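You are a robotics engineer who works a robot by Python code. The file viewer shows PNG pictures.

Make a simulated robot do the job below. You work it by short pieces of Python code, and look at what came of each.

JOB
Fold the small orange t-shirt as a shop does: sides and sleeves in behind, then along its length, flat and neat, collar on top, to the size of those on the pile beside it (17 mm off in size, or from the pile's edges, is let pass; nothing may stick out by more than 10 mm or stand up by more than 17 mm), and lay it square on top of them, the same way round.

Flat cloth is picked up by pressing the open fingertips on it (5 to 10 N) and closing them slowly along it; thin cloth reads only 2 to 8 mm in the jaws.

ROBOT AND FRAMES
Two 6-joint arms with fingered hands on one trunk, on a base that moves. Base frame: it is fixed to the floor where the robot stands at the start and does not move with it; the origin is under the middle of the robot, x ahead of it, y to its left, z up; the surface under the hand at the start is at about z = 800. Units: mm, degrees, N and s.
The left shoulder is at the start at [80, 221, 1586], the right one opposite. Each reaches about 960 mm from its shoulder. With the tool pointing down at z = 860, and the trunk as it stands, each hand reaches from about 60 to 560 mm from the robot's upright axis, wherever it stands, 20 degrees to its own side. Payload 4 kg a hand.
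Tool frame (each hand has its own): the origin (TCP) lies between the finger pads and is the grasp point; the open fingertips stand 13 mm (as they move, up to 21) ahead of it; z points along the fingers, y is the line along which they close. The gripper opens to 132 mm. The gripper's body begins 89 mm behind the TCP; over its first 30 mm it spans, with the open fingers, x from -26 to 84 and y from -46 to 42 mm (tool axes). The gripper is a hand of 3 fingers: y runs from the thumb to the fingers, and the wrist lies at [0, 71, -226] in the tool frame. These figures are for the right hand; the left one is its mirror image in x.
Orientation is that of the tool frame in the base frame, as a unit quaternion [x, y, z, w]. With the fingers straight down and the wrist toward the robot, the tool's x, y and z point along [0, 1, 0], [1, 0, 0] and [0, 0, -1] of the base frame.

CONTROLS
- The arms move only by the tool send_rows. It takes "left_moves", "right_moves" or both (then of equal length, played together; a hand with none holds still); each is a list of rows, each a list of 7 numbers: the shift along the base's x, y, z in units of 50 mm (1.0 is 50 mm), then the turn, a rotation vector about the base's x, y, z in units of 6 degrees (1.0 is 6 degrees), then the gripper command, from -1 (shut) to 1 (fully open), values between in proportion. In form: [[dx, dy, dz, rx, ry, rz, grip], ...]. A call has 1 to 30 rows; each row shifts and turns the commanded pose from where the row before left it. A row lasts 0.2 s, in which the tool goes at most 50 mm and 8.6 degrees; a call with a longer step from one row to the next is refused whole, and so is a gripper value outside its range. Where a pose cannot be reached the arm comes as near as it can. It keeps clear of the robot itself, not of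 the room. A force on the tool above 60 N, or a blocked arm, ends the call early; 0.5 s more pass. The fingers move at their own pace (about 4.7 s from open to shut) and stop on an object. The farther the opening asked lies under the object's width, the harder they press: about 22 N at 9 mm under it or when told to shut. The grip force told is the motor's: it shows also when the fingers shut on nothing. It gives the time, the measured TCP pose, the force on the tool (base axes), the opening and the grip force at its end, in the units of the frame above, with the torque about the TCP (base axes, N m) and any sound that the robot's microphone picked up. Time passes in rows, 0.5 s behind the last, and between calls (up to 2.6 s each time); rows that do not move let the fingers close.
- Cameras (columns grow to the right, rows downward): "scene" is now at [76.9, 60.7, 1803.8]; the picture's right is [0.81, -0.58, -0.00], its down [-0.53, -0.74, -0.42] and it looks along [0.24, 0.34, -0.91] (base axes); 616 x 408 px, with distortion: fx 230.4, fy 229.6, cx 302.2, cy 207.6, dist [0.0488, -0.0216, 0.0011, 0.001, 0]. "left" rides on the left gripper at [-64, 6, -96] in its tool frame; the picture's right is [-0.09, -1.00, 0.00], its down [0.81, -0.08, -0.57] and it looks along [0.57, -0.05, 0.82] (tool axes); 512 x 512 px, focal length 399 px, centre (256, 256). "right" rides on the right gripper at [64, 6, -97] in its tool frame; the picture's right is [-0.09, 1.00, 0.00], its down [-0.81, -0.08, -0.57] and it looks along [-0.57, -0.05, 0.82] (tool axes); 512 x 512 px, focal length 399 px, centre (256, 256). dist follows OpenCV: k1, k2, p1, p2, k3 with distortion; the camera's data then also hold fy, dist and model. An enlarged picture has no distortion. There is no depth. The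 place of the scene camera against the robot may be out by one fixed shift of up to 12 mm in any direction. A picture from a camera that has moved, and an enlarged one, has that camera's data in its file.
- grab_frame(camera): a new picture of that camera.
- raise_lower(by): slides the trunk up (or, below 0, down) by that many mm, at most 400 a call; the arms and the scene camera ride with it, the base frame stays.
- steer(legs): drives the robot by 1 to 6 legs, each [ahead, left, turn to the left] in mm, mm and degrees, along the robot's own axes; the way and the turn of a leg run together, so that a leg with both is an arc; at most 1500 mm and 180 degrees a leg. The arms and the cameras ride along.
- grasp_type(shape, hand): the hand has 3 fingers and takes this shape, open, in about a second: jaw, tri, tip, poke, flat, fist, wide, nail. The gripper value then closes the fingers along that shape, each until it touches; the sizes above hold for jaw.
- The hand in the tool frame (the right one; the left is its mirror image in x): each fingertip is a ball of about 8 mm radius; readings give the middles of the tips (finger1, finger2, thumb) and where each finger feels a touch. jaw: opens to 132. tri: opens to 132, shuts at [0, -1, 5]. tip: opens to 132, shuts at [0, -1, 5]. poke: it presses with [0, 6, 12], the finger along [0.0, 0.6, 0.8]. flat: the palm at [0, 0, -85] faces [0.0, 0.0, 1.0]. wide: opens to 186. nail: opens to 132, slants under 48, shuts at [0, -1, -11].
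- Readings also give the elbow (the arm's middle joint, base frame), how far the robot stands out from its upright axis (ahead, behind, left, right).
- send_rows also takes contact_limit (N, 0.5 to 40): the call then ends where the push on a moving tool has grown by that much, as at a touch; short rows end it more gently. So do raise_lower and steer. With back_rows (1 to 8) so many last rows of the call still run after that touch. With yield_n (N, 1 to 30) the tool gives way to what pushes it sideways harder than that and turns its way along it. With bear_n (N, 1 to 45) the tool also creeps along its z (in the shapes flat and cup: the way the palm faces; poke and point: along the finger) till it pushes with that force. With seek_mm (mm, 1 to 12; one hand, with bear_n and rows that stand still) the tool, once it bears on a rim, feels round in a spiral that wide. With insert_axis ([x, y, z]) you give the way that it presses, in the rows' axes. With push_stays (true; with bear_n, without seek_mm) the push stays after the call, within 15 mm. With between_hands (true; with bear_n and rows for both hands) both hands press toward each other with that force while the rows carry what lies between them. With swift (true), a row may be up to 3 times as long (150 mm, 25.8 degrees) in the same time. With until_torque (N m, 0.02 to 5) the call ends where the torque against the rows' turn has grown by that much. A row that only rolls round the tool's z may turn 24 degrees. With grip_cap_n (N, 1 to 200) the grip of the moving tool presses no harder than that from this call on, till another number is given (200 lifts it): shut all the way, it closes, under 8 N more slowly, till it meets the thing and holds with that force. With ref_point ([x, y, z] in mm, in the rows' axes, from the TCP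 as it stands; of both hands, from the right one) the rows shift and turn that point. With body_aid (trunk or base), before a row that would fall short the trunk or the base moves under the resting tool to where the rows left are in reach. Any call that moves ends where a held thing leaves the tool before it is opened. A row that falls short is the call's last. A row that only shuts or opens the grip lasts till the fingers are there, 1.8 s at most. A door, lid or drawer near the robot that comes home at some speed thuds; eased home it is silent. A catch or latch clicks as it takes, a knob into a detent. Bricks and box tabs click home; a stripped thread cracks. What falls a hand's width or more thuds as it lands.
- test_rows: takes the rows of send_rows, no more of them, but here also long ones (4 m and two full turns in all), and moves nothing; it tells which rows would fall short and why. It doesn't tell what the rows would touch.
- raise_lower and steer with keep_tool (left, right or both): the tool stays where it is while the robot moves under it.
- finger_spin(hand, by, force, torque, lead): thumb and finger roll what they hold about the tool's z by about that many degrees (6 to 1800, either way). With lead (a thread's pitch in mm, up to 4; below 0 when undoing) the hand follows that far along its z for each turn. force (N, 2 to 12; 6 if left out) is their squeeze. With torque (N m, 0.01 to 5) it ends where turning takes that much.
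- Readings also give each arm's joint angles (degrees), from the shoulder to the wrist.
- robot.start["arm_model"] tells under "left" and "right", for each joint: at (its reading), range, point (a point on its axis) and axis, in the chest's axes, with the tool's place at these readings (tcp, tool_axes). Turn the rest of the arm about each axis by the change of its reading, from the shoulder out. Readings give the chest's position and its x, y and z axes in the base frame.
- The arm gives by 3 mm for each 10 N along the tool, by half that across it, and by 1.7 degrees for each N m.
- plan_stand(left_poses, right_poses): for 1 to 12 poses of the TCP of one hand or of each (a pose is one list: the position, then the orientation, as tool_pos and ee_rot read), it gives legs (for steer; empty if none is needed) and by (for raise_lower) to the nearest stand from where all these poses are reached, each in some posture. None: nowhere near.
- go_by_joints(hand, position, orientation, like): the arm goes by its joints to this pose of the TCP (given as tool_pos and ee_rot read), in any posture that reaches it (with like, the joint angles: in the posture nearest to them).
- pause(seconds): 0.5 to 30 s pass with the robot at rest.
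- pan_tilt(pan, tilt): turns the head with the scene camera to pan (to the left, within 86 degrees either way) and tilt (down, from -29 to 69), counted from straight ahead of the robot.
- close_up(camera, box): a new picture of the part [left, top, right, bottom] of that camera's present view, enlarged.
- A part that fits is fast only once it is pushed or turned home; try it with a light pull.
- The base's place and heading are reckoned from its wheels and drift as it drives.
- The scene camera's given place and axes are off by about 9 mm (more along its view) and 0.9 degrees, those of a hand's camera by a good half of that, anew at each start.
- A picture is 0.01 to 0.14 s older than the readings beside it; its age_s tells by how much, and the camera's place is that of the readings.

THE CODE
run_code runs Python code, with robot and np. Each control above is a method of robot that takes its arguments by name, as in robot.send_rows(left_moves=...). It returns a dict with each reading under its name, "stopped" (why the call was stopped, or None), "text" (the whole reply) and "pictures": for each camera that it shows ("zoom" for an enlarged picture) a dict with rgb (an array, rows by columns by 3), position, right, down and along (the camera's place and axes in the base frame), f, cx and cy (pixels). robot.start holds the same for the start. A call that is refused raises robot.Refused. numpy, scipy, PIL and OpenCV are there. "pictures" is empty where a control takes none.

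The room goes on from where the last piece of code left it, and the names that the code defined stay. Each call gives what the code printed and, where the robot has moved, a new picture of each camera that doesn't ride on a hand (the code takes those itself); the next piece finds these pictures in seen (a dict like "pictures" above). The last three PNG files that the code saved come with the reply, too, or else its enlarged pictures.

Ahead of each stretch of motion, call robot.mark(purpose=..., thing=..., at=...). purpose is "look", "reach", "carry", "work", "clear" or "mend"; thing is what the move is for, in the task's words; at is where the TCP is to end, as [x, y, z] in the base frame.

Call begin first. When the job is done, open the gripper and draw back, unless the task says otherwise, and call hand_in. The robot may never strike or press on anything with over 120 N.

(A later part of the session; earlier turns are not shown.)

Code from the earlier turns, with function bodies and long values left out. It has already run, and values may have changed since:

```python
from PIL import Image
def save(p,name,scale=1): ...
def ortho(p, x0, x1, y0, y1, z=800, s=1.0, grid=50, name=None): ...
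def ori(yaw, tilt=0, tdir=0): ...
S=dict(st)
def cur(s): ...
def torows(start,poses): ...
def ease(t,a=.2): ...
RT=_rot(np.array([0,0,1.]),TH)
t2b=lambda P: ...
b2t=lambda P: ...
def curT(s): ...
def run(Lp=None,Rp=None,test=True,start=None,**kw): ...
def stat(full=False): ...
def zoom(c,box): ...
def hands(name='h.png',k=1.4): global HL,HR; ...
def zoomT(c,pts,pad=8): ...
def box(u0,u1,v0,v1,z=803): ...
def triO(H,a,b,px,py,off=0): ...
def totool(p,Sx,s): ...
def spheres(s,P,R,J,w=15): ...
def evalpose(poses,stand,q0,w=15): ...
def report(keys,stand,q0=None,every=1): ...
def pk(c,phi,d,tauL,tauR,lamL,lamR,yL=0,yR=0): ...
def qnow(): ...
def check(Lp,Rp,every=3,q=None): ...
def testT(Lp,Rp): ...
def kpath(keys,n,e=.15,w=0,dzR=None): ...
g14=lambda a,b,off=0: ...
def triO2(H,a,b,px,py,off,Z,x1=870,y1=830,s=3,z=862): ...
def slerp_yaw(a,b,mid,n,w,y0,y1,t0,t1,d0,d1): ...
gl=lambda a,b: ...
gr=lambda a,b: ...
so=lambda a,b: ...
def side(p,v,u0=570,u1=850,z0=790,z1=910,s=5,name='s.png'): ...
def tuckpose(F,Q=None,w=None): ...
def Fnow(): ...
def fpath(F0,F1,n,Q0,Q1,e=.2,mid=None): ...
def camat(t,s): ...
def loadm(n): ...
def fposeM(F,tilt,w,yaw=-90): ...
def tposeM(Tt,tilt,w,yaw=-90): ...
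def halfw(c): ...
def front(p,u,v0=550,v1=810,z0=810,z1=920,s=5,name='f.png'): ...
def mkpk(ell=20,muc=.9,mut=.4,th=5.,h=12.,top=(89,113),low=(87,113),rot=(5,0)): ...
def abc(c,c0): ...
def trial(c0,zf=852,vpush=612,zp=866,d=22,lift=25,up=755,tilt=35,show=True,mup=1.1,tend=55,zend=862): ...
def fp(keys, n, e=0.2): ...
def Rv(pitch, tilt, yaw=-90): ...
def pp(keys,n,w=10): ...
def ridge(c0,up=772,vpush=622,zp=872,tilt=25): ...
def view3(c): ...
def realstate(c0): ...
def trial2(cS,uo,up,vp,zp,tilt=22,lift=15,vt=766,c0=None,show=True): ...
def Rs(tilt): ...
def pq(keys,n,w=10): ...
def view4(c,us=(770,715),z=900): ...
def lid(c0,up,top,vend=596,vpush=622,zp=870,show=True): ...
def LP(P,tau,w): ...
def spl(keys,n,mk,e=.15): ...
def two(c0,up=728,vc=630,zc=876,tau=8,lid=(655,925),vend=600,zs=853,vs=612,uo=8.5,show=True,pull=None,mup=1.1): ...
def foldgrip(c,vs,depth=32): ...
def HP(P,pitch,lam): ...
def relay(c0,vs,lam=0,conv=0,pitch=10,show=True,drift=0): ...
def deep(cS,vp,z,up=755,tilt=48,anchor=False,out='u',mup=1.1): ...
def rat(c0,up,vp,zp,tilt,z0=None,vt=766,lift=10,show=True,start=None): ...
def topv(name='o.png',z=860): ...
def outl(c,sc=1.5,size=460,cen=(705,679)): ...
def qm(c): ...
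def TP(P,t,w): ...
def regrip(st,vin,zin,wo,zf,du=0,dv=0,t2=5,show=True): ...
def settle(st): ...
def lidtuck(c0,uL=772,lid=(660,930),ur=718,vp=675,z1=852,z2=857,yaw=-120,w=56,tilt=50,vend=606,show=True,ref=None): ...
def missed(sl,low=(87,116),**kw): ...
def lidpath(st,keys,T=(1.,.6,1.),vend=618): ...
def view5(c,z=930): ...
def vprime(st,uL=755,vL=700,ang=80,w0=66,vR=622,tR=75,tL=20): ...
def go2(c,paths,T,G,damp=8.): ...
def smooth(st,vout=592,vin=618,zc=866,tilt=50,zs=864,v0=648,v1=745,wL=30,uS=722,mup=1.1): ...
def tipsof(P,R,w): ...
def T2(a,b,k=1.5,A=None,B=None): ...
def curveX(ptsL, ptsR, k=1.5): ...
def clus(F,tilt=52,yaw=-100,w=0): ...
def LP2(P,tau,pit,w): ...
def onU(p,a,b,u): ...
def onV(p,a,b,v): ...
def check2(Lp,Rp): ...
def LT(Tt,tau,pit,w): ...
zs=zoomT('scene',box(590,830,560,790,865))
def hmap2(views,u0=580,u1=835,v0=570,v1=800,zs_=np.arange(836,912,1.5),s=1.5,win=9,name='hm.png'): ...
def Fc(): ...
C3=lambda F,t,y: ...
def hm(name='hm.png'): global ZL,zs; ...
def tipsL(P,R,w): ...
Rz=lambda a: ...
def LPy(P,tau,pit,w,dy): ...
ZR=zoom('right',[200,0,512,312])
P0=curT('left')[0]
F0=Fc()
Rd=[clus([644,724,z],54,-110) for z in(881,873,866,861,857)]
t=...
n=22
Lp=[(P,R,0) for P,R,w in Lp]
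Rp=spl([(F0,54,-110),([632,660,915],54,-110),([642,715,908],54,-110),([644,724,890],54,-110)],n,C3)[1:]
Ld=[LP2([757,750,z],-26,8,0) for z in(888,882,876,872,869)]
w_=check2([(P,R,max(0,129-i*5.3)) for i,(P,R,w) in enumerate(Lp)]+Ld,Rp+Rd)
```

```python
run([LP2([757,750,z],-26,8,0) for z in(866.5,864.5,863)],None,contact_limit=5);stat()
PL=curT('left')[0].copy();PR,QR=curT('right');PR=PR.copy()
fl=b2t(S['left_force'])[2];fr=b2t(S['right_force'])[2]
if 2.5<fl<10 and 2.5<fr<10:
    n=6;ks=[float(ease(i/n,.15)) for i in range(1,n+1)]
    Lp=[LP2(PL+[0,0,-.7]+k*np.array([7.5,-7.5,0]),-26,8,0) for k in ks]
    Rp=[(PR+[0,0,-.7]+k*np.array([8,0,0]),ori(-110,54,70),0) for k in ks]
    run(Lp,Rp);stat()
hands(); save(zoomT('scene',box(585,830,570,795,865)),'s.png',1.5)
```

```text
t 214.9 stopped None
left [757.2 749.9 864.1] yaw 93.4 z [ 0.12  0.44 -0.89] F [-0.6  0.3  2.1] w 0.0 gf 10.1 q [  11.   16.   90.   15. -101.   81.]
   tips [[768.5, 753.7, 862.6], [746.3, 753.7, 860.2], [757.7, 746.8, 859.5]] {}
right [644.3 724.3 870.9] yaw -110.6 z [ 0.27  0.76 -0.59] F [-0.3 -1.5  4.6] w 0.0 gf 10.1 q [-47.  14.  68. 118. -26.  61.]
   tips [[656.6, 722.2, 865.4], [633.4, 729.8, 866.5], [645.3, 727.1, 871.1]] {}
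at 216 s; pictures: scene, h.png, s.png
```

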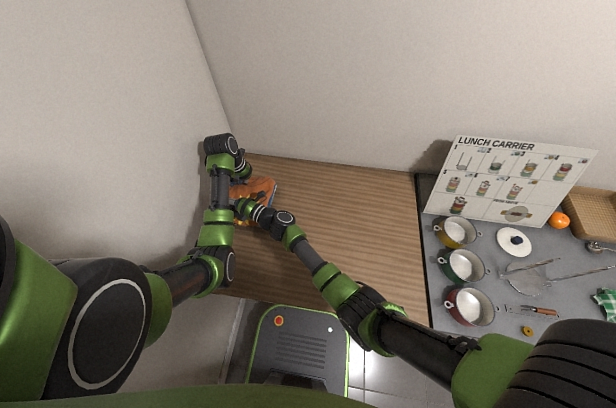

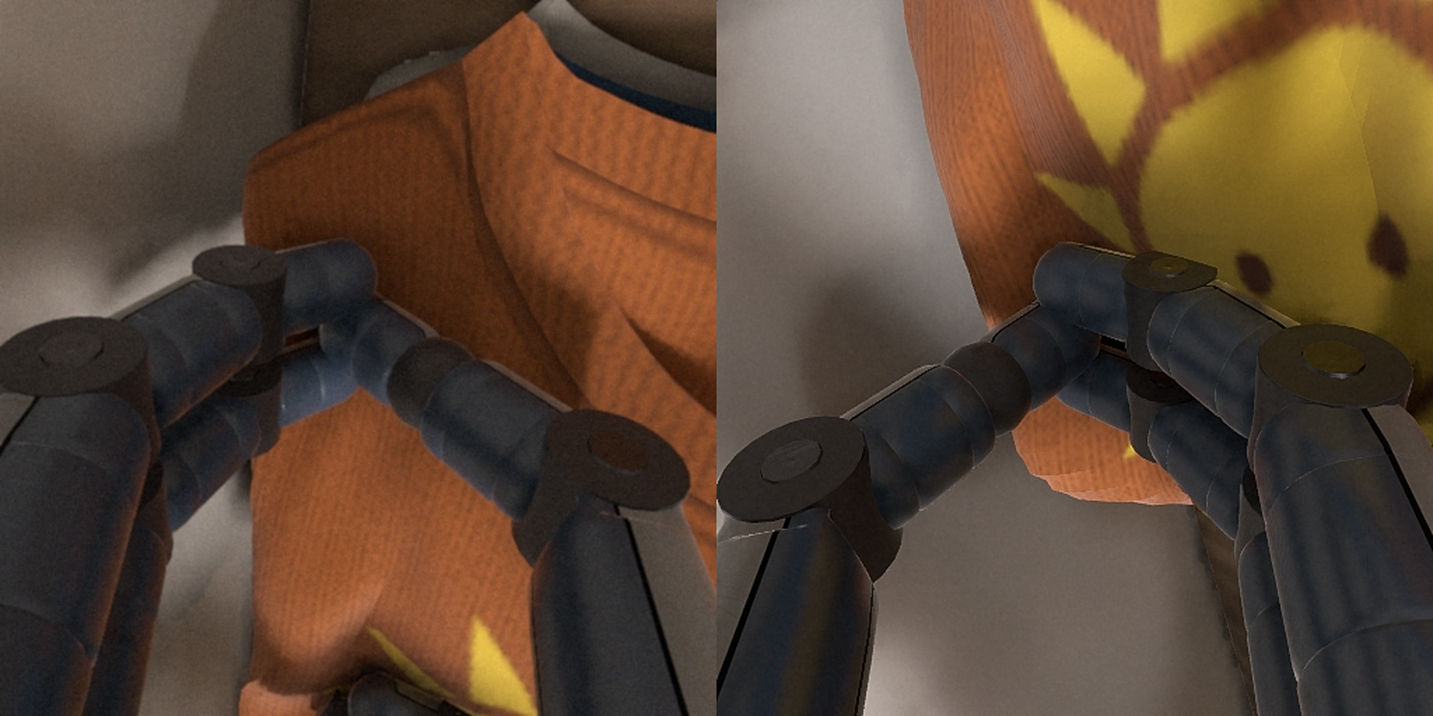

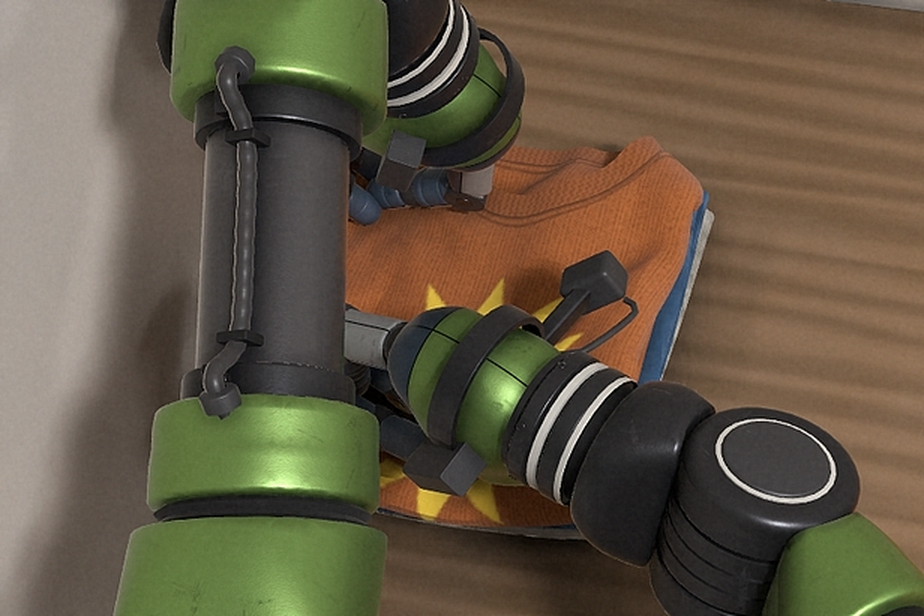

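```python
n=6;ks=[float(ease(i/n,.15)) for i in range(1,n+1)]
PL=np.array([757,750,861.]);QR=ori(-110,54,70);PR=np.array([644.3,724.5,869.5])
Lp=[LP2(PL,-26,8,0)]*2+[LP2(PL+k*np.array([7.5,-7.5,0]),-26,8,0) for k in ks]
Rp=[(PR,QR,0)]*2+[(PR+k*np.array([8.5,0,0]),QR,0) for k in ks]
run(Lp,Rp);stat()
hands(); save(zoomT('scene',box(585,830,570,795,865)),'s.png',1.5)
```

```text
t 220.3 stopped None
left [763.1 743.4 861.9] yaw 94.2 z [ 0.12  0.44 -0.89] F [-3.3  2.8  5.4] w 0.0 gf 9.4 q [ 11.  17.  88.  16. -99.  82.]
   tips [[774.4, 747.4, 860.5], [752.3, 747.9, 856.7], [763.2, 741.7, 858.4]] {}
right [651.7 724.9 870.2] yaw -110.1 z [ 0.28  0.76 -0.59] F [-2.6 -0.5  4.4] w 0.0 gf 9.5 q [-46.  15.  66. 118. -27.  61.]
   tips [[664.0, 722.6, 864.8], [640.8, 730.4, 865.7], [652.7, 727.6, 870.4]] {}
at 222 s; pictures: scene, h.png, s.png
```

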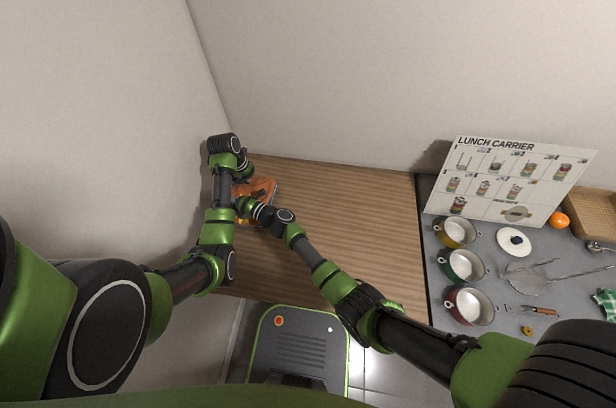

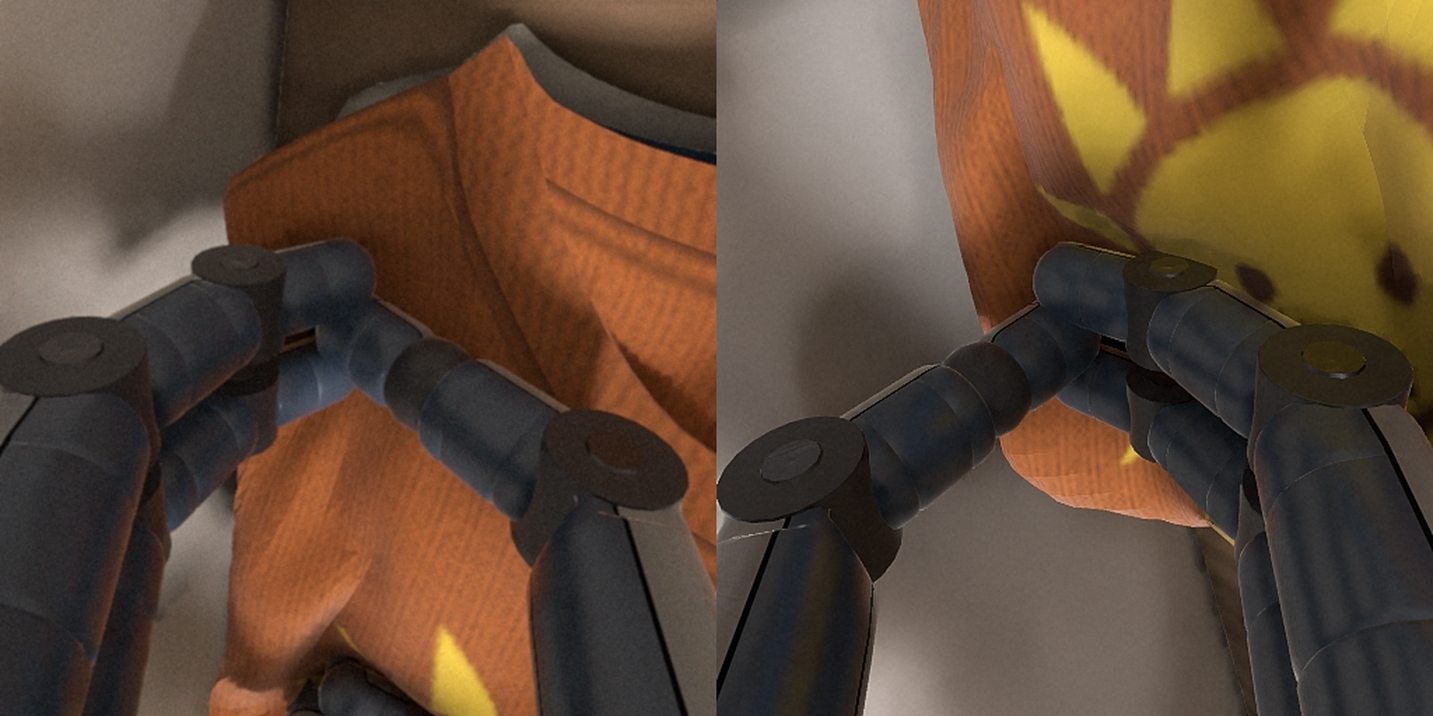

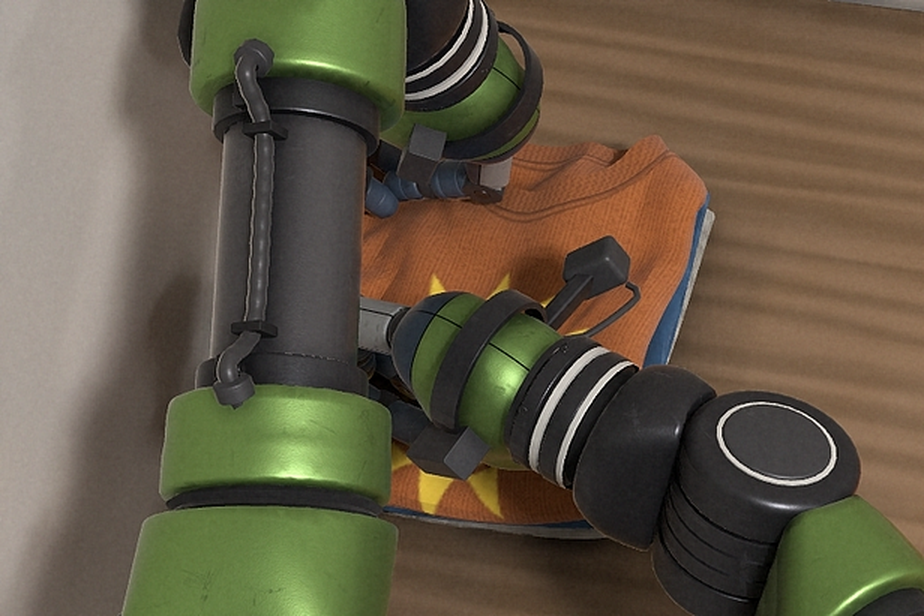

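```python
HL0,HR0=HL,HR;ZS0=zoomT('scene',box(585,830,570,795,865))
n=5;ks=[float(ease(i/n,.15)) for i in range(1,n+1)]
PL=np.array([764.5,742.5,861.]);PR=np.array([652.8,724.5,869.5])
Lp=[LP2(PL+k*np.array([4,-4,-.7]),-26,8,0) for k in ks]
Rp=[(PR+k*np.array([5,0,-1.2]),QR,0) for k in ks]
run(Lp,Rp);stat()
hands(); ZS1=zoomT('scene',box(585,830,570,795,865))
ortho(ZS0,560,860,540,810,z=848,s=2.5,grid=20,name='t1.png');ortho(ZS1,560,860,540,810,z=848,s=2.5,grid=20,name='t2.png')
Image.fromarray(np.hstack([np.array(Image.open('t1.png')),np.array(Image.open('t2.png'))])).save('so.png')
ortho(HL0,640,850,660,810,z=862,s=4,grid=10,name='t1.png');ortho(HL,640,850,660,810,z=862,s=4,grid=10,name='t2.png')
Image.fromarray(np.hstack([np.array(Image.open('t1.png')),np.array(Image.open('t2.png'))])).save('lo.png')
Image.open('h.png').save('h2.png');Image.open('so.png').save('so2.png');Image.open('lo.png').save('lo2.png')
```

```text
t 225.3 stopped None
left [768.2 738.4 861.3] yaw 93.7 z [ 0.13  0.44 -0.89] F [-4.   2.4  7.7] w 0.0 gf 10.6 q [ 10.  17.  87.  15. -99.  82.]
   tips [[779.5, 742.3, 859.9], [757.4, 743.0, 856.1], [768.3, 736.7, 857.8]] {}
right [656.9 724.6 869.1] yaw -110.4 z [ 0.28  0.76 -0.59] F [-3.5 -0.7  6.2] w 0.0 gf 9.9 q [-46.  16.  64. 119. -28.  60.]
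   tips [[669.2, 722.4, 863.7], [646.3, 730.6, 865.0], [657.9, 727.3, 869.3]] {}
at 227 s; pictures: scene, h2.png, so2.png, lo2.png
```

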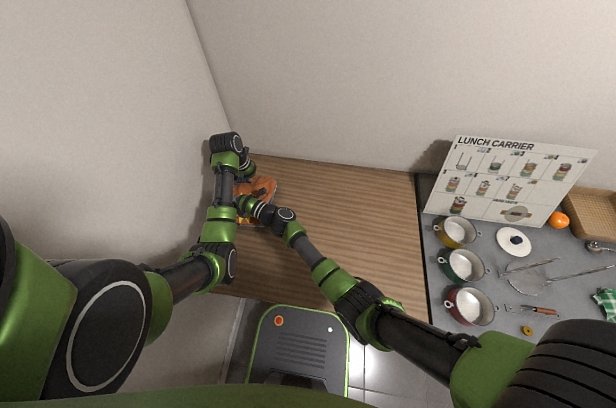

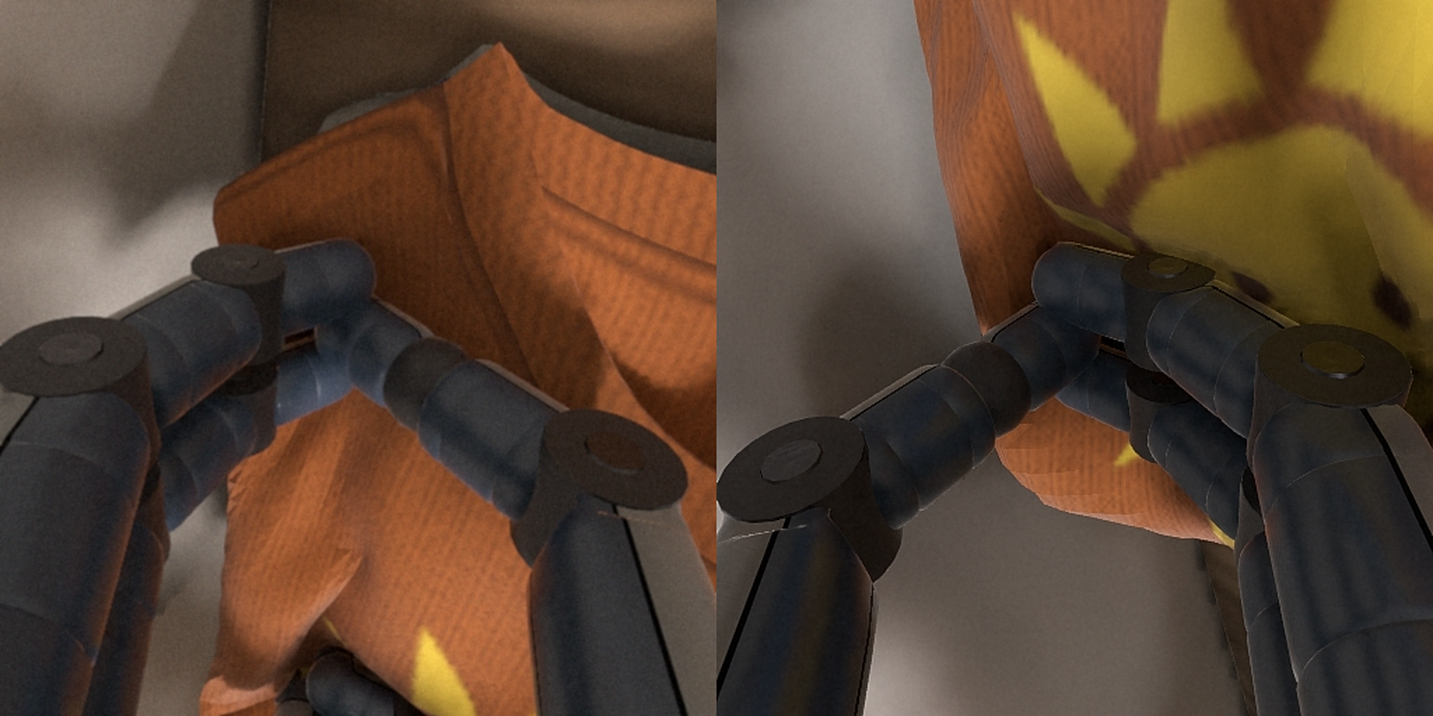

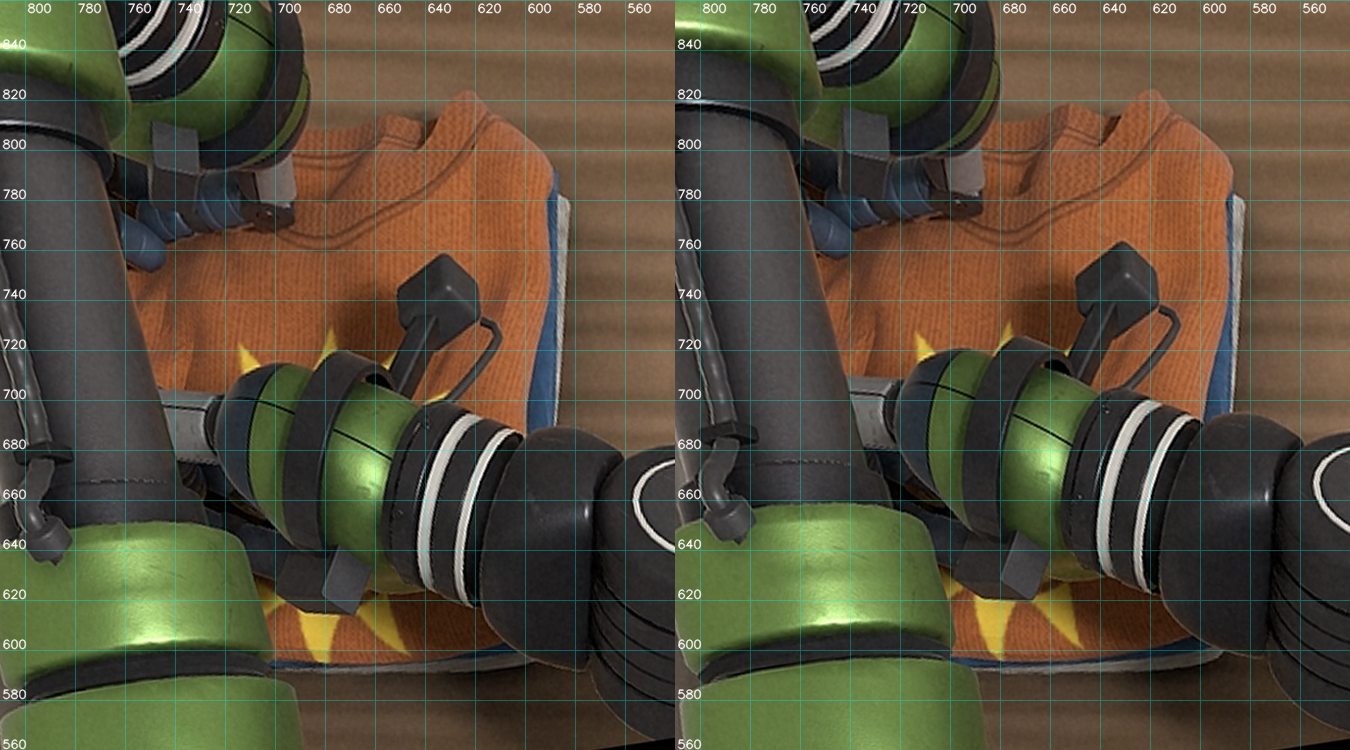

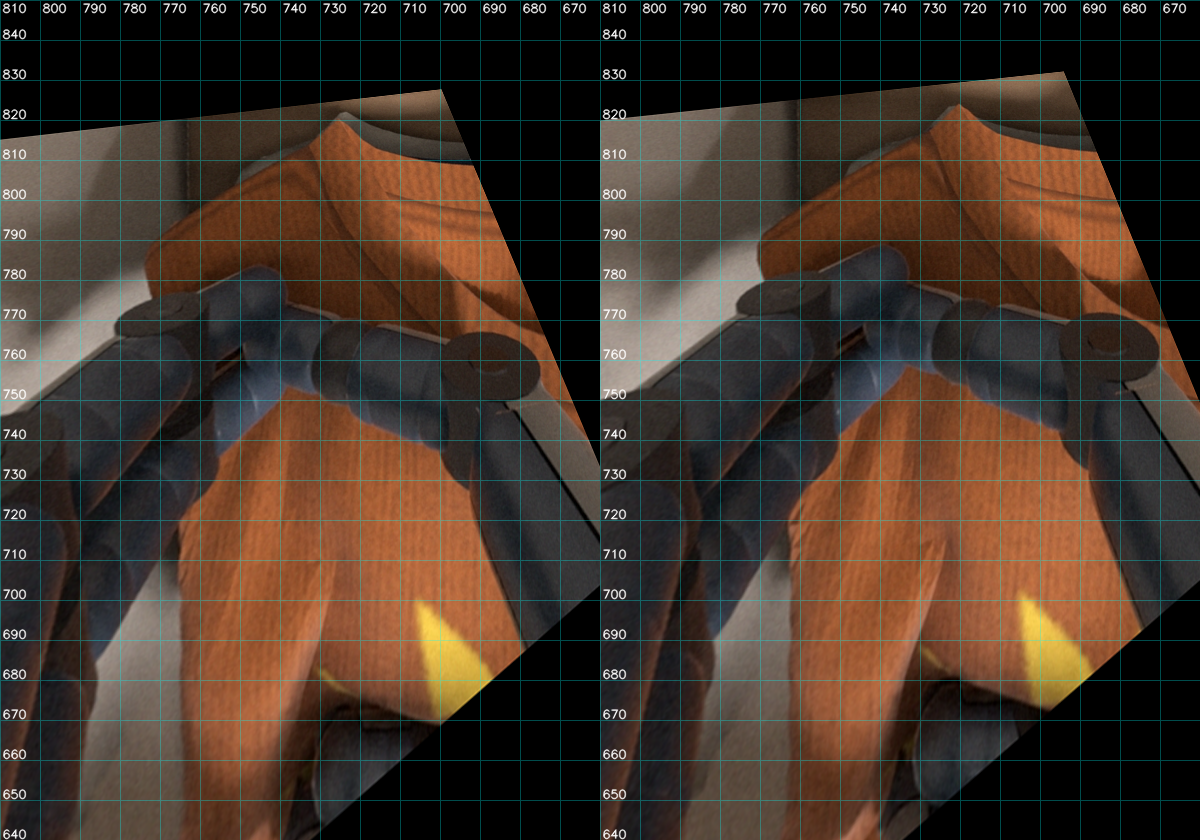

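```python
n=8
Lp=spl([([768.5,738.5,860.3],-26,8,0),([768,739,880],-26,8,0),([745,744,903],-26,9,0),([708,746,905],-26,10,0)],n,LP2)[1:]
F0=PR+[5,0,-1.2]+QR@[0,8,5]
Rp=spl([(F0,54,-110),(F0+[0,0,22],54,-110),([665,690,902],54,-110),([680,640,902],54,-110)],n,C3)[1:]
w_=check2(Lp,Rp)
if w_[0]>10 and w_[1]>5:
    run(Lp,Rp);stat()
hands(); ZS1=zoomT('scene',box(585,830,570,795,865));save(ZS1,'s.png',1.5)
```

```text
gap, wall, table [13. 28. 53.] [  13.    9.  105.   17. -107.   82.] [-36.   8.  82.  97. -34.  84.]
t 231.3 stopped None
left [709.2 745.5 901.5] yaw 94.7 z [ 0.16  0.44 -0.89] F [-0.8 -0.5 -0.5] w 0.0 gf 3.1 q [  12.    9.  106.   17. -107.   82.]
   tips [[721.1, 750.1, 900.6], [698.7, 750.1, 895.9], [709.9, 742.9, 895.7]] {}
right [681.7 640.5 908.2] yaw -109.4 z [ 0.27  0.76 -0.59] F [ 0.2  0.  -1.7] w 0.0 gf 3.3 q [-36.   8.  82.  98. -35.  83.]
   tips [[693.3, 638.5, 902.7], [670.6, 645.5, 901.2], [682.2, 643.9, 910.0]] {}
at 231 s; pictures: scene, h.png, s.png
```

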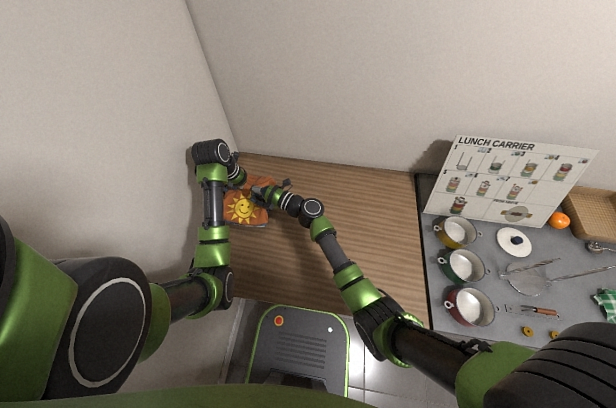

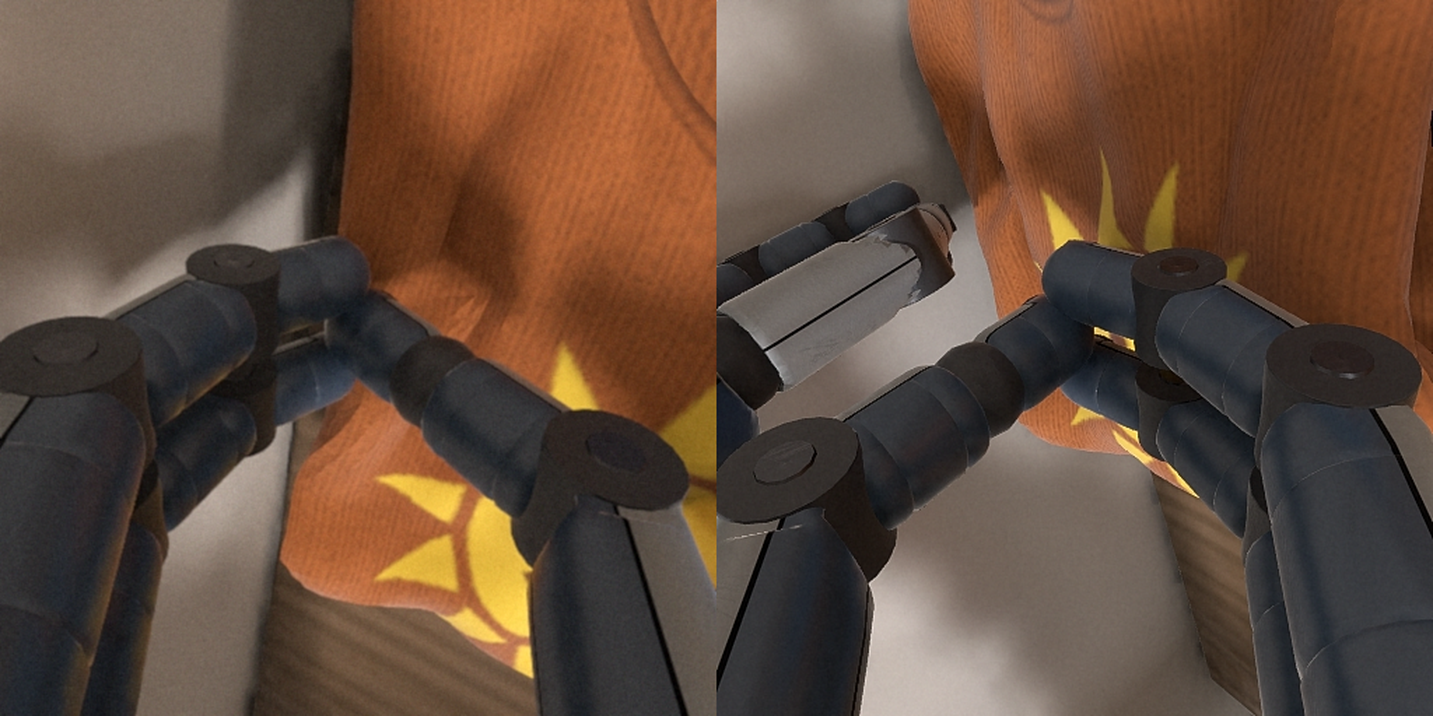

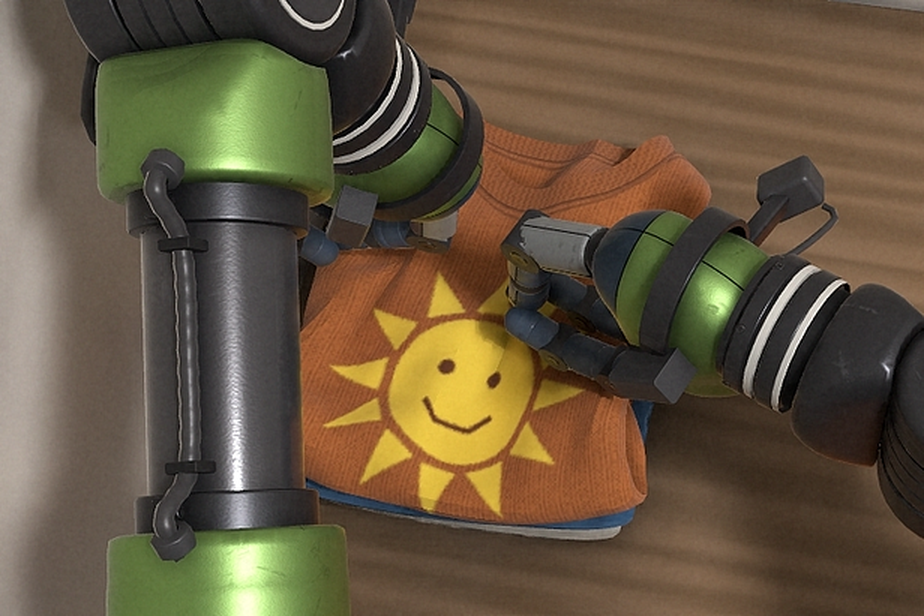

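```python
robot.mark(purpose='work',thing='orange t-shirt: press the folds flat',at=t2b(np.array([706,745,864.])).tolist())
Ld=[LP2([707,745,z],-26,8,0) for z in(894,884,875,868,864,862)]
Rd=[clus([680,640,z],54,-110) for z in(893,882,872,864,859,856)]
check2(Ld,Rd)
run(Ld,Rd,contact_limit=10);stat()
hands(); ZS1=zoomT('scene',box(585,830,570,795,865));save(ZS1,'s.png',1.5)
```

```text
gap, wall, table [15. 29. 42.] [  12.    9.   99.   16. -102.   81.] [-36.  10.  72. 109. -36.  70.]
t 233.8 stopped None
left [707.1 744.4 863.9] yaw 94.1 z [ 0.13  0.44 -0.89] F [-1.   0.3  3.7] w 0.0 gf 10.1 q [  12.    8.  100.   16. -103.   81.]
   tips [[719.6, 748.6, 862.5], [695.5, 749.0, 858.7], [707.5, 741.9, 859.6]] {}
right [680.6 639.8 869. ] yaw -109.8 z [ 0.28  0.76 -0.59] F [-0.  -1.3  7. ] w 0.0 gf 10.2 q [-36.   9.  74. 108. -36.  71.]
   tips [[692.4, 637.2, 865.1], [669.9, 645.0, 864.1], [681.7, 642.8, 869.7]] {}
at 235 s; pictures: scene, h.png, s.png
```

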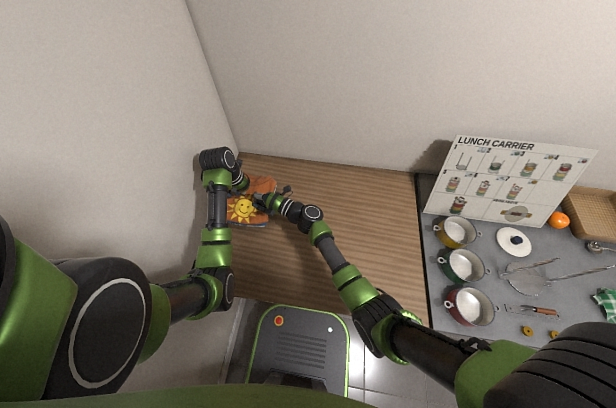

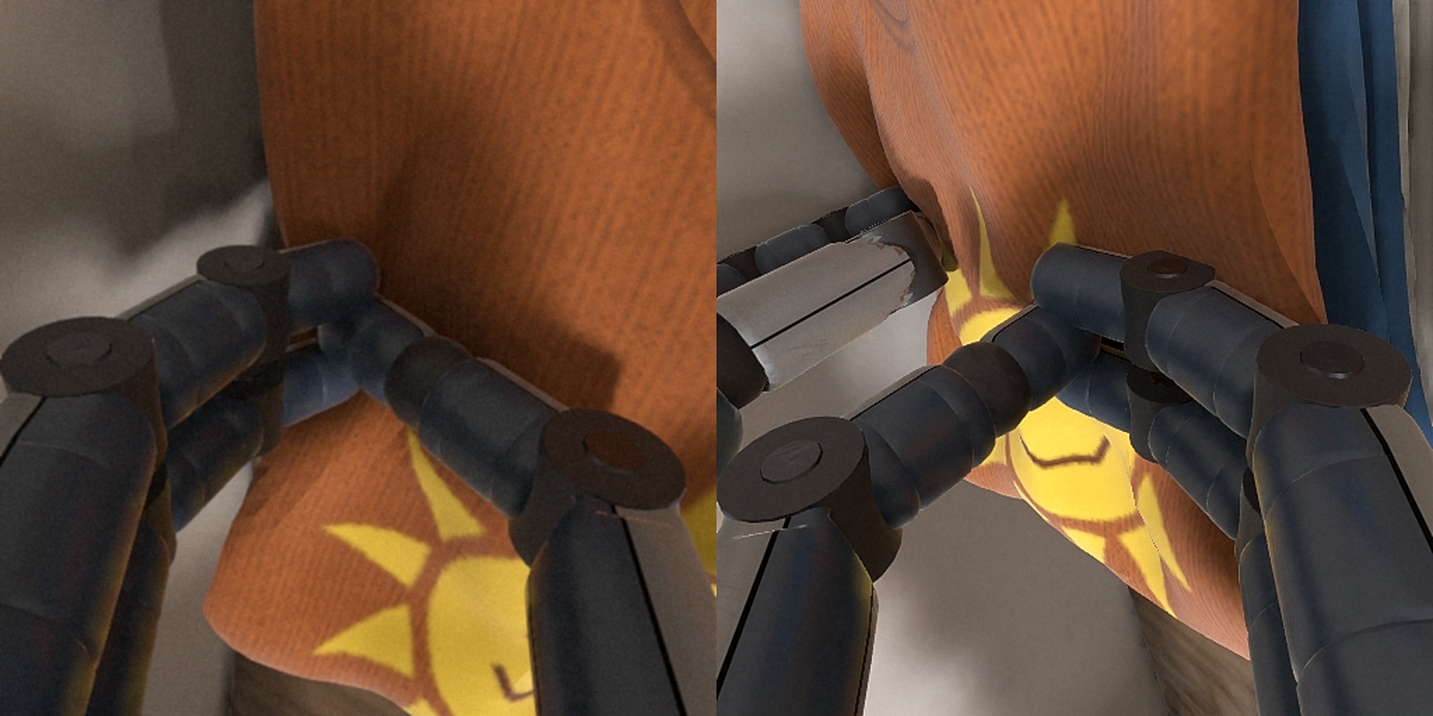

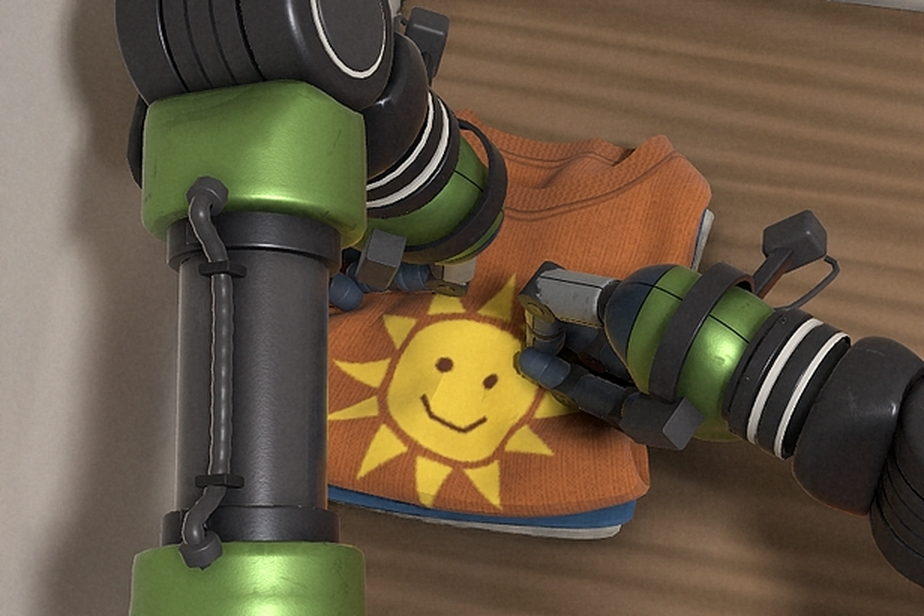

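```python
n=8
Lp=spl([([707,745,862],-26,8,0),([706,745,882],-26,9,0),([686,747,898],-26,10,0),([668,748,888],-26,10,0)],n,LP2)[1:]
Rp=spl([([680,640,856],54,-110),([681,640,880],54,-110),([725,652,900],54,-111),([756,664,886],54,-112)],n,C3)[1:]
Ld=[LP2([668,748,z],-26,9,0) for z in(880,873,868,864,862)]
Rd=[clus([756,664,z],54,-112) for z in(877,869,862,857,854)]
w_=check2(Lp+Ld,Rp+Rd)
if w_[0]>8 and w_[1]>5:
    run(Lp,Rp);run(Ld,Rd,contact_limit=10);stat()
hands(); ZS1=zoomT('scene',box(585,830,570,795,865));save(ZS1,'s.png',1.5)
```

```text
gap, wall, table [ 9. 26. 40.] [  14.    2.  106.   16. -103.   79.] [-34.  23.  52. 116. -39.  60.]
t 241.8 stopped stopped in row 5 (right hand): the force on the tool changed by as much as was asked; the commanded pose now lies on the row's line, as far along as the tool got
left [668.4 747.8 864.3] yaw 94.2 z [ 0.14  0.44 -0.89] F [-1.6 -0.2  1.8] w 0.0 gf 10.3 q [  14.    2.  108.   16. -104.   80.]
   tips [[681.0, 751.9, 863.1], [656.9, 751.3, 859.7], [668.7, 745.7, 861.1]] {}
right [756.7 664.8 869.9] yaw -111.9 z [ 0.3   0.75 -0.59] F [-0.  -1.7  3.6] w 0.0 gf 10.5 q [-34.  22.  55. 114. -38.  64.]
   tips [[767.8, 661.8, 865.3], [746.1, 671.5, 864.8], [757.5, 667.5, 868.9]] {}
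at 243 s; pictures: scene, h.png, s.png
```

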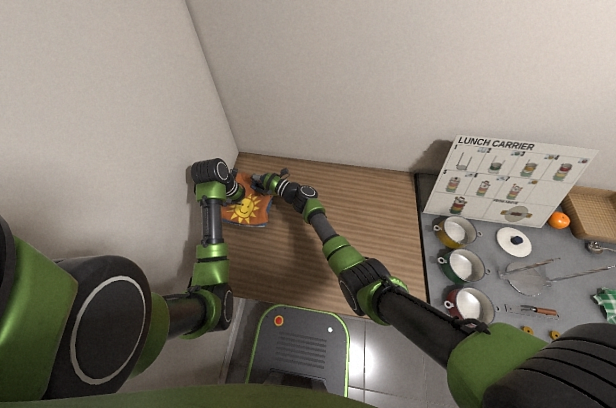

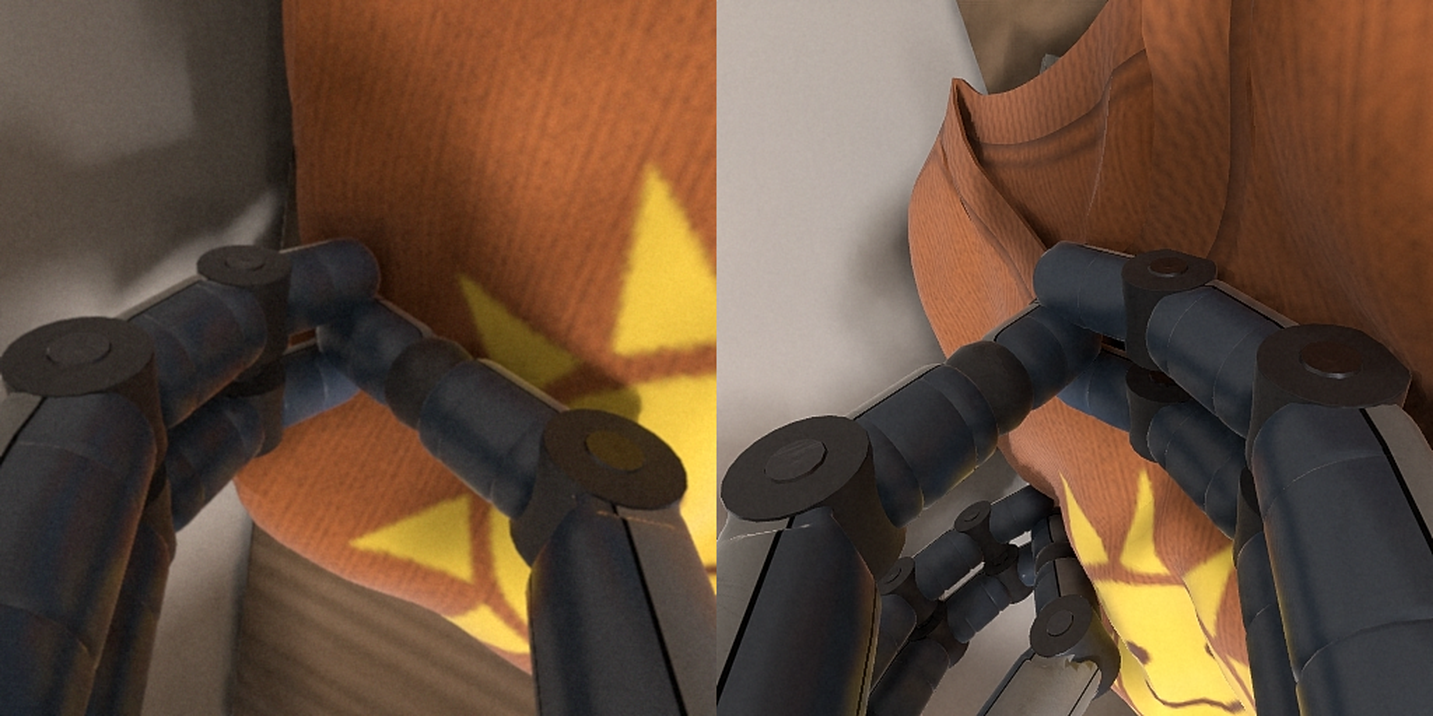

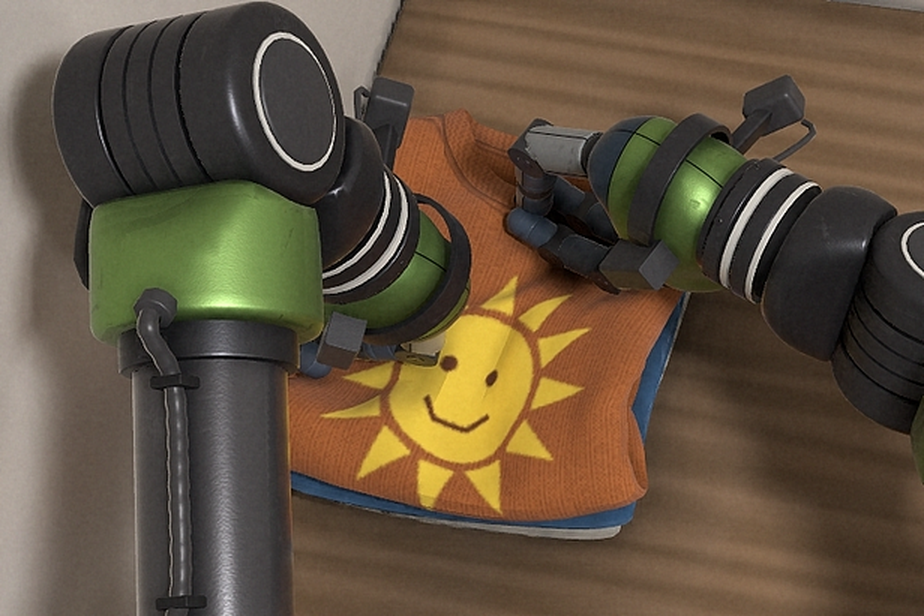

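```python
n=8
Lp=spl([([668,748,863],-26,9,0),([667,748,882],-26,10,0),([648,747,900],-26,11,0),([630,745,893],-26,11,0)],n,LP2)[1:]
Rp=spl([(Fc(),54,-112),([756,664,882],54,-112),([735,620,908],54,-111),([700,560,920],54,-110)],n,C3)[1:]
Ld=[LP2([630+i*.5,745,z],-26,10,0) for i,z in enumerate((885,877,870,865,862))]
w_=check2(Lp+Ld,Rp+[Rp[-1]]*5)
if w_[0]>8 and w_[1]>5:
    run(Lp,Rp);run(Ld,None,contact_limit=8);stat()
hands(); ZS1=zoomT('scene',box(585,830,570,795,865));save(ZS1,'s.png',1.5)
```

```text
gap, wall, table [36. 26. 57.] [  15.   -3.  113.   17. -103.   78.] [-25.   4.  89.  92. -45.  91.]
t 249.7 stopped None
left [631.4 744.5 863.4] yaw 95.1 z [ 0.16  0.45 -0.88] F [-2.6  0.2  5.6] w 0.0 gf 10.3 q [  15.   -4.  114.   16. -103.   79.]
   tips [[643.9, 747.2, 861.2], [620.3, 748.7, 857.5], [632.2, 743.1, 859.0]] {}
right [699.8 561.  927.8] yaw -109.7 z [ 0.28  0.76 -0.59] F [ 0.7 -0.2 -0.8] w 0.0 gf 3.4 q [-25.   4.  90.  92. -45.  91.]
   tips [[711.2, 557.8, 922.5], [689.1, 567.0, 921.4], [701.1, 564.2, 929.4]] {}
at 251 s; pictures: scene, h.png, s.png
```

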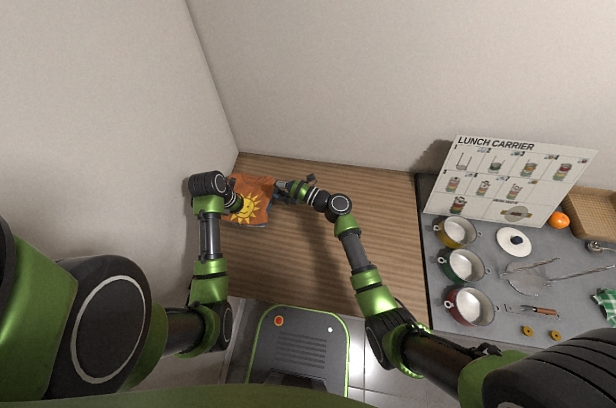

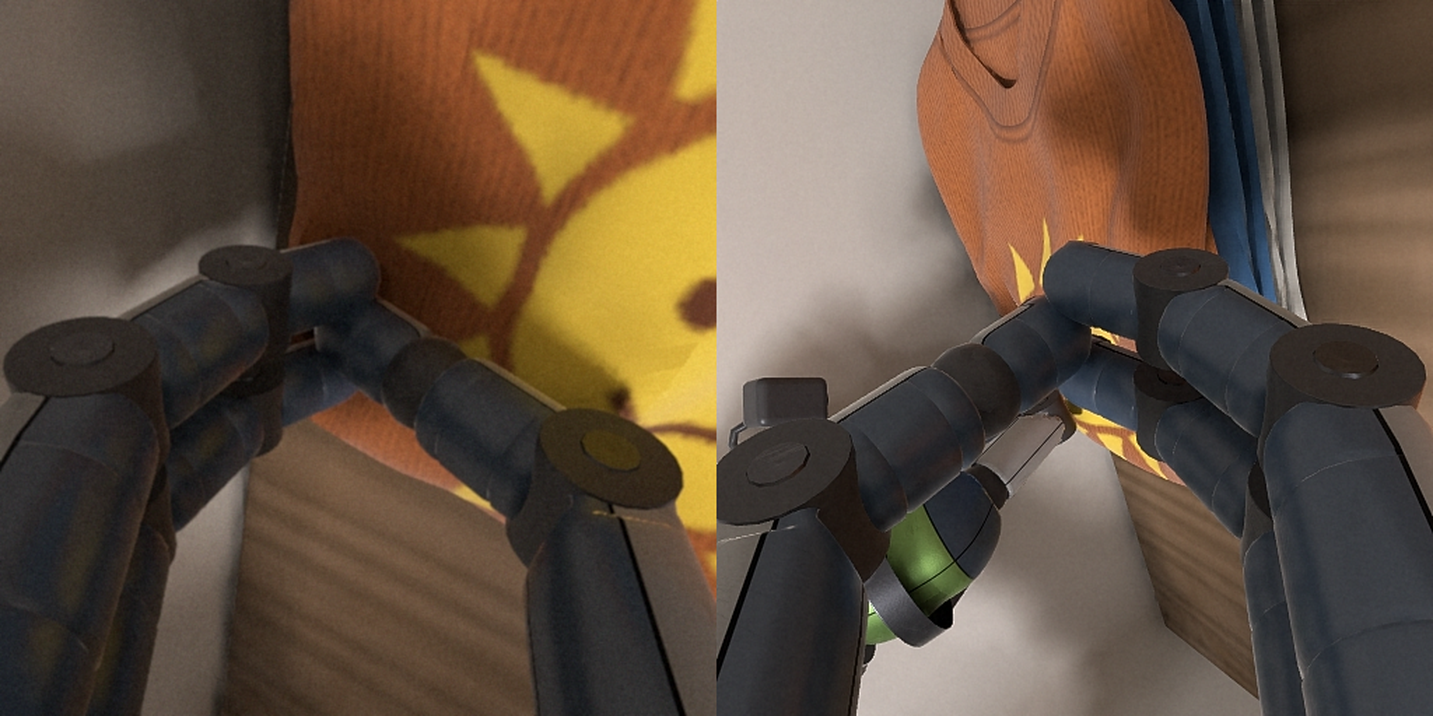

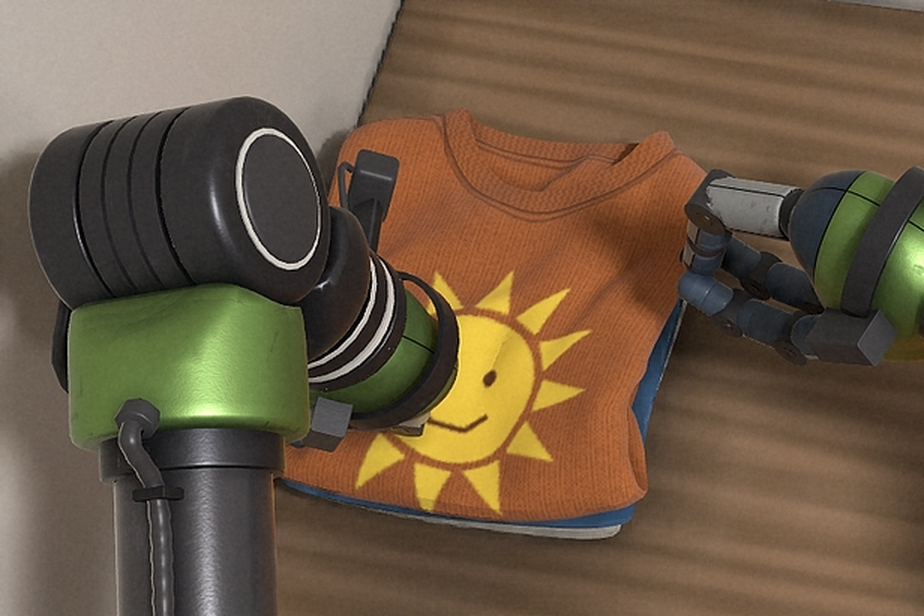

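```python
robot.mark(purpose='clear',thing='orange t-shirt',at=t2b(np.array([736,673,1022.])).tolist())
n=20
Lp=spl([([632,745,862],-26,10,0),([632,744,890],-26,11,0),([680,705,965],-18,16,60),([736,673,1022],-10,20,129)],n,LP2)[1:]
Lp=[(P,R,0 if i<3 else 129) for i,(P,R,w) in enumerate(Lp)]
Rr=(*curT('right'),0)
w_=check2([(P,R,max(0,min(129,(i-2)*6))) for i,(P,R,w) in enumerate(Lp)],[Rr]*n)
if w_[0]>8 and w_[1]>5:
    run(Lp,None);stat()
    hands('h.png'); topv('o.png',z=862); R_=hm('hm.png')
```

```text
gap, wall, table [47. 29. 61.] [  12.   15.  117.   37. -114.   94.] [-25.   4.  89.  92. -45.  91.]
t 255.8 stopped None
left [ 736.5  673.2 1020. ] yaw 93.4 z [ 0.33  0.17 -0.93] F [-1.6 -0.5 -0.7] w 128.2 gf 0.1 q [  12.   15.  118.   37. -114.   94.]
   tips [[745.8, 746.8, 1031.0], [723.3, 745.7, 1023.3], [742.3, 601.4, 1004.4]] {}
right [700.2 561.2 927.5] yaw -109.6 z [ 0.28  0.76 -0.59] F [ 1.1  0.2 -0.8] w 0.0 gf 3.0 q [-25.   4.  90.  92. -45.  91.]
   tips [[711.3, 557.7, 920.2], [688.5, 565.6, 921.0], [701.4, 564.9, 927.9]] {}
median 881.5 p90/p99 [898. 898.] u [627. 825.] v [572. 776.]
at 256 s; pictures: scene, h.png, o.png, hm.png
```

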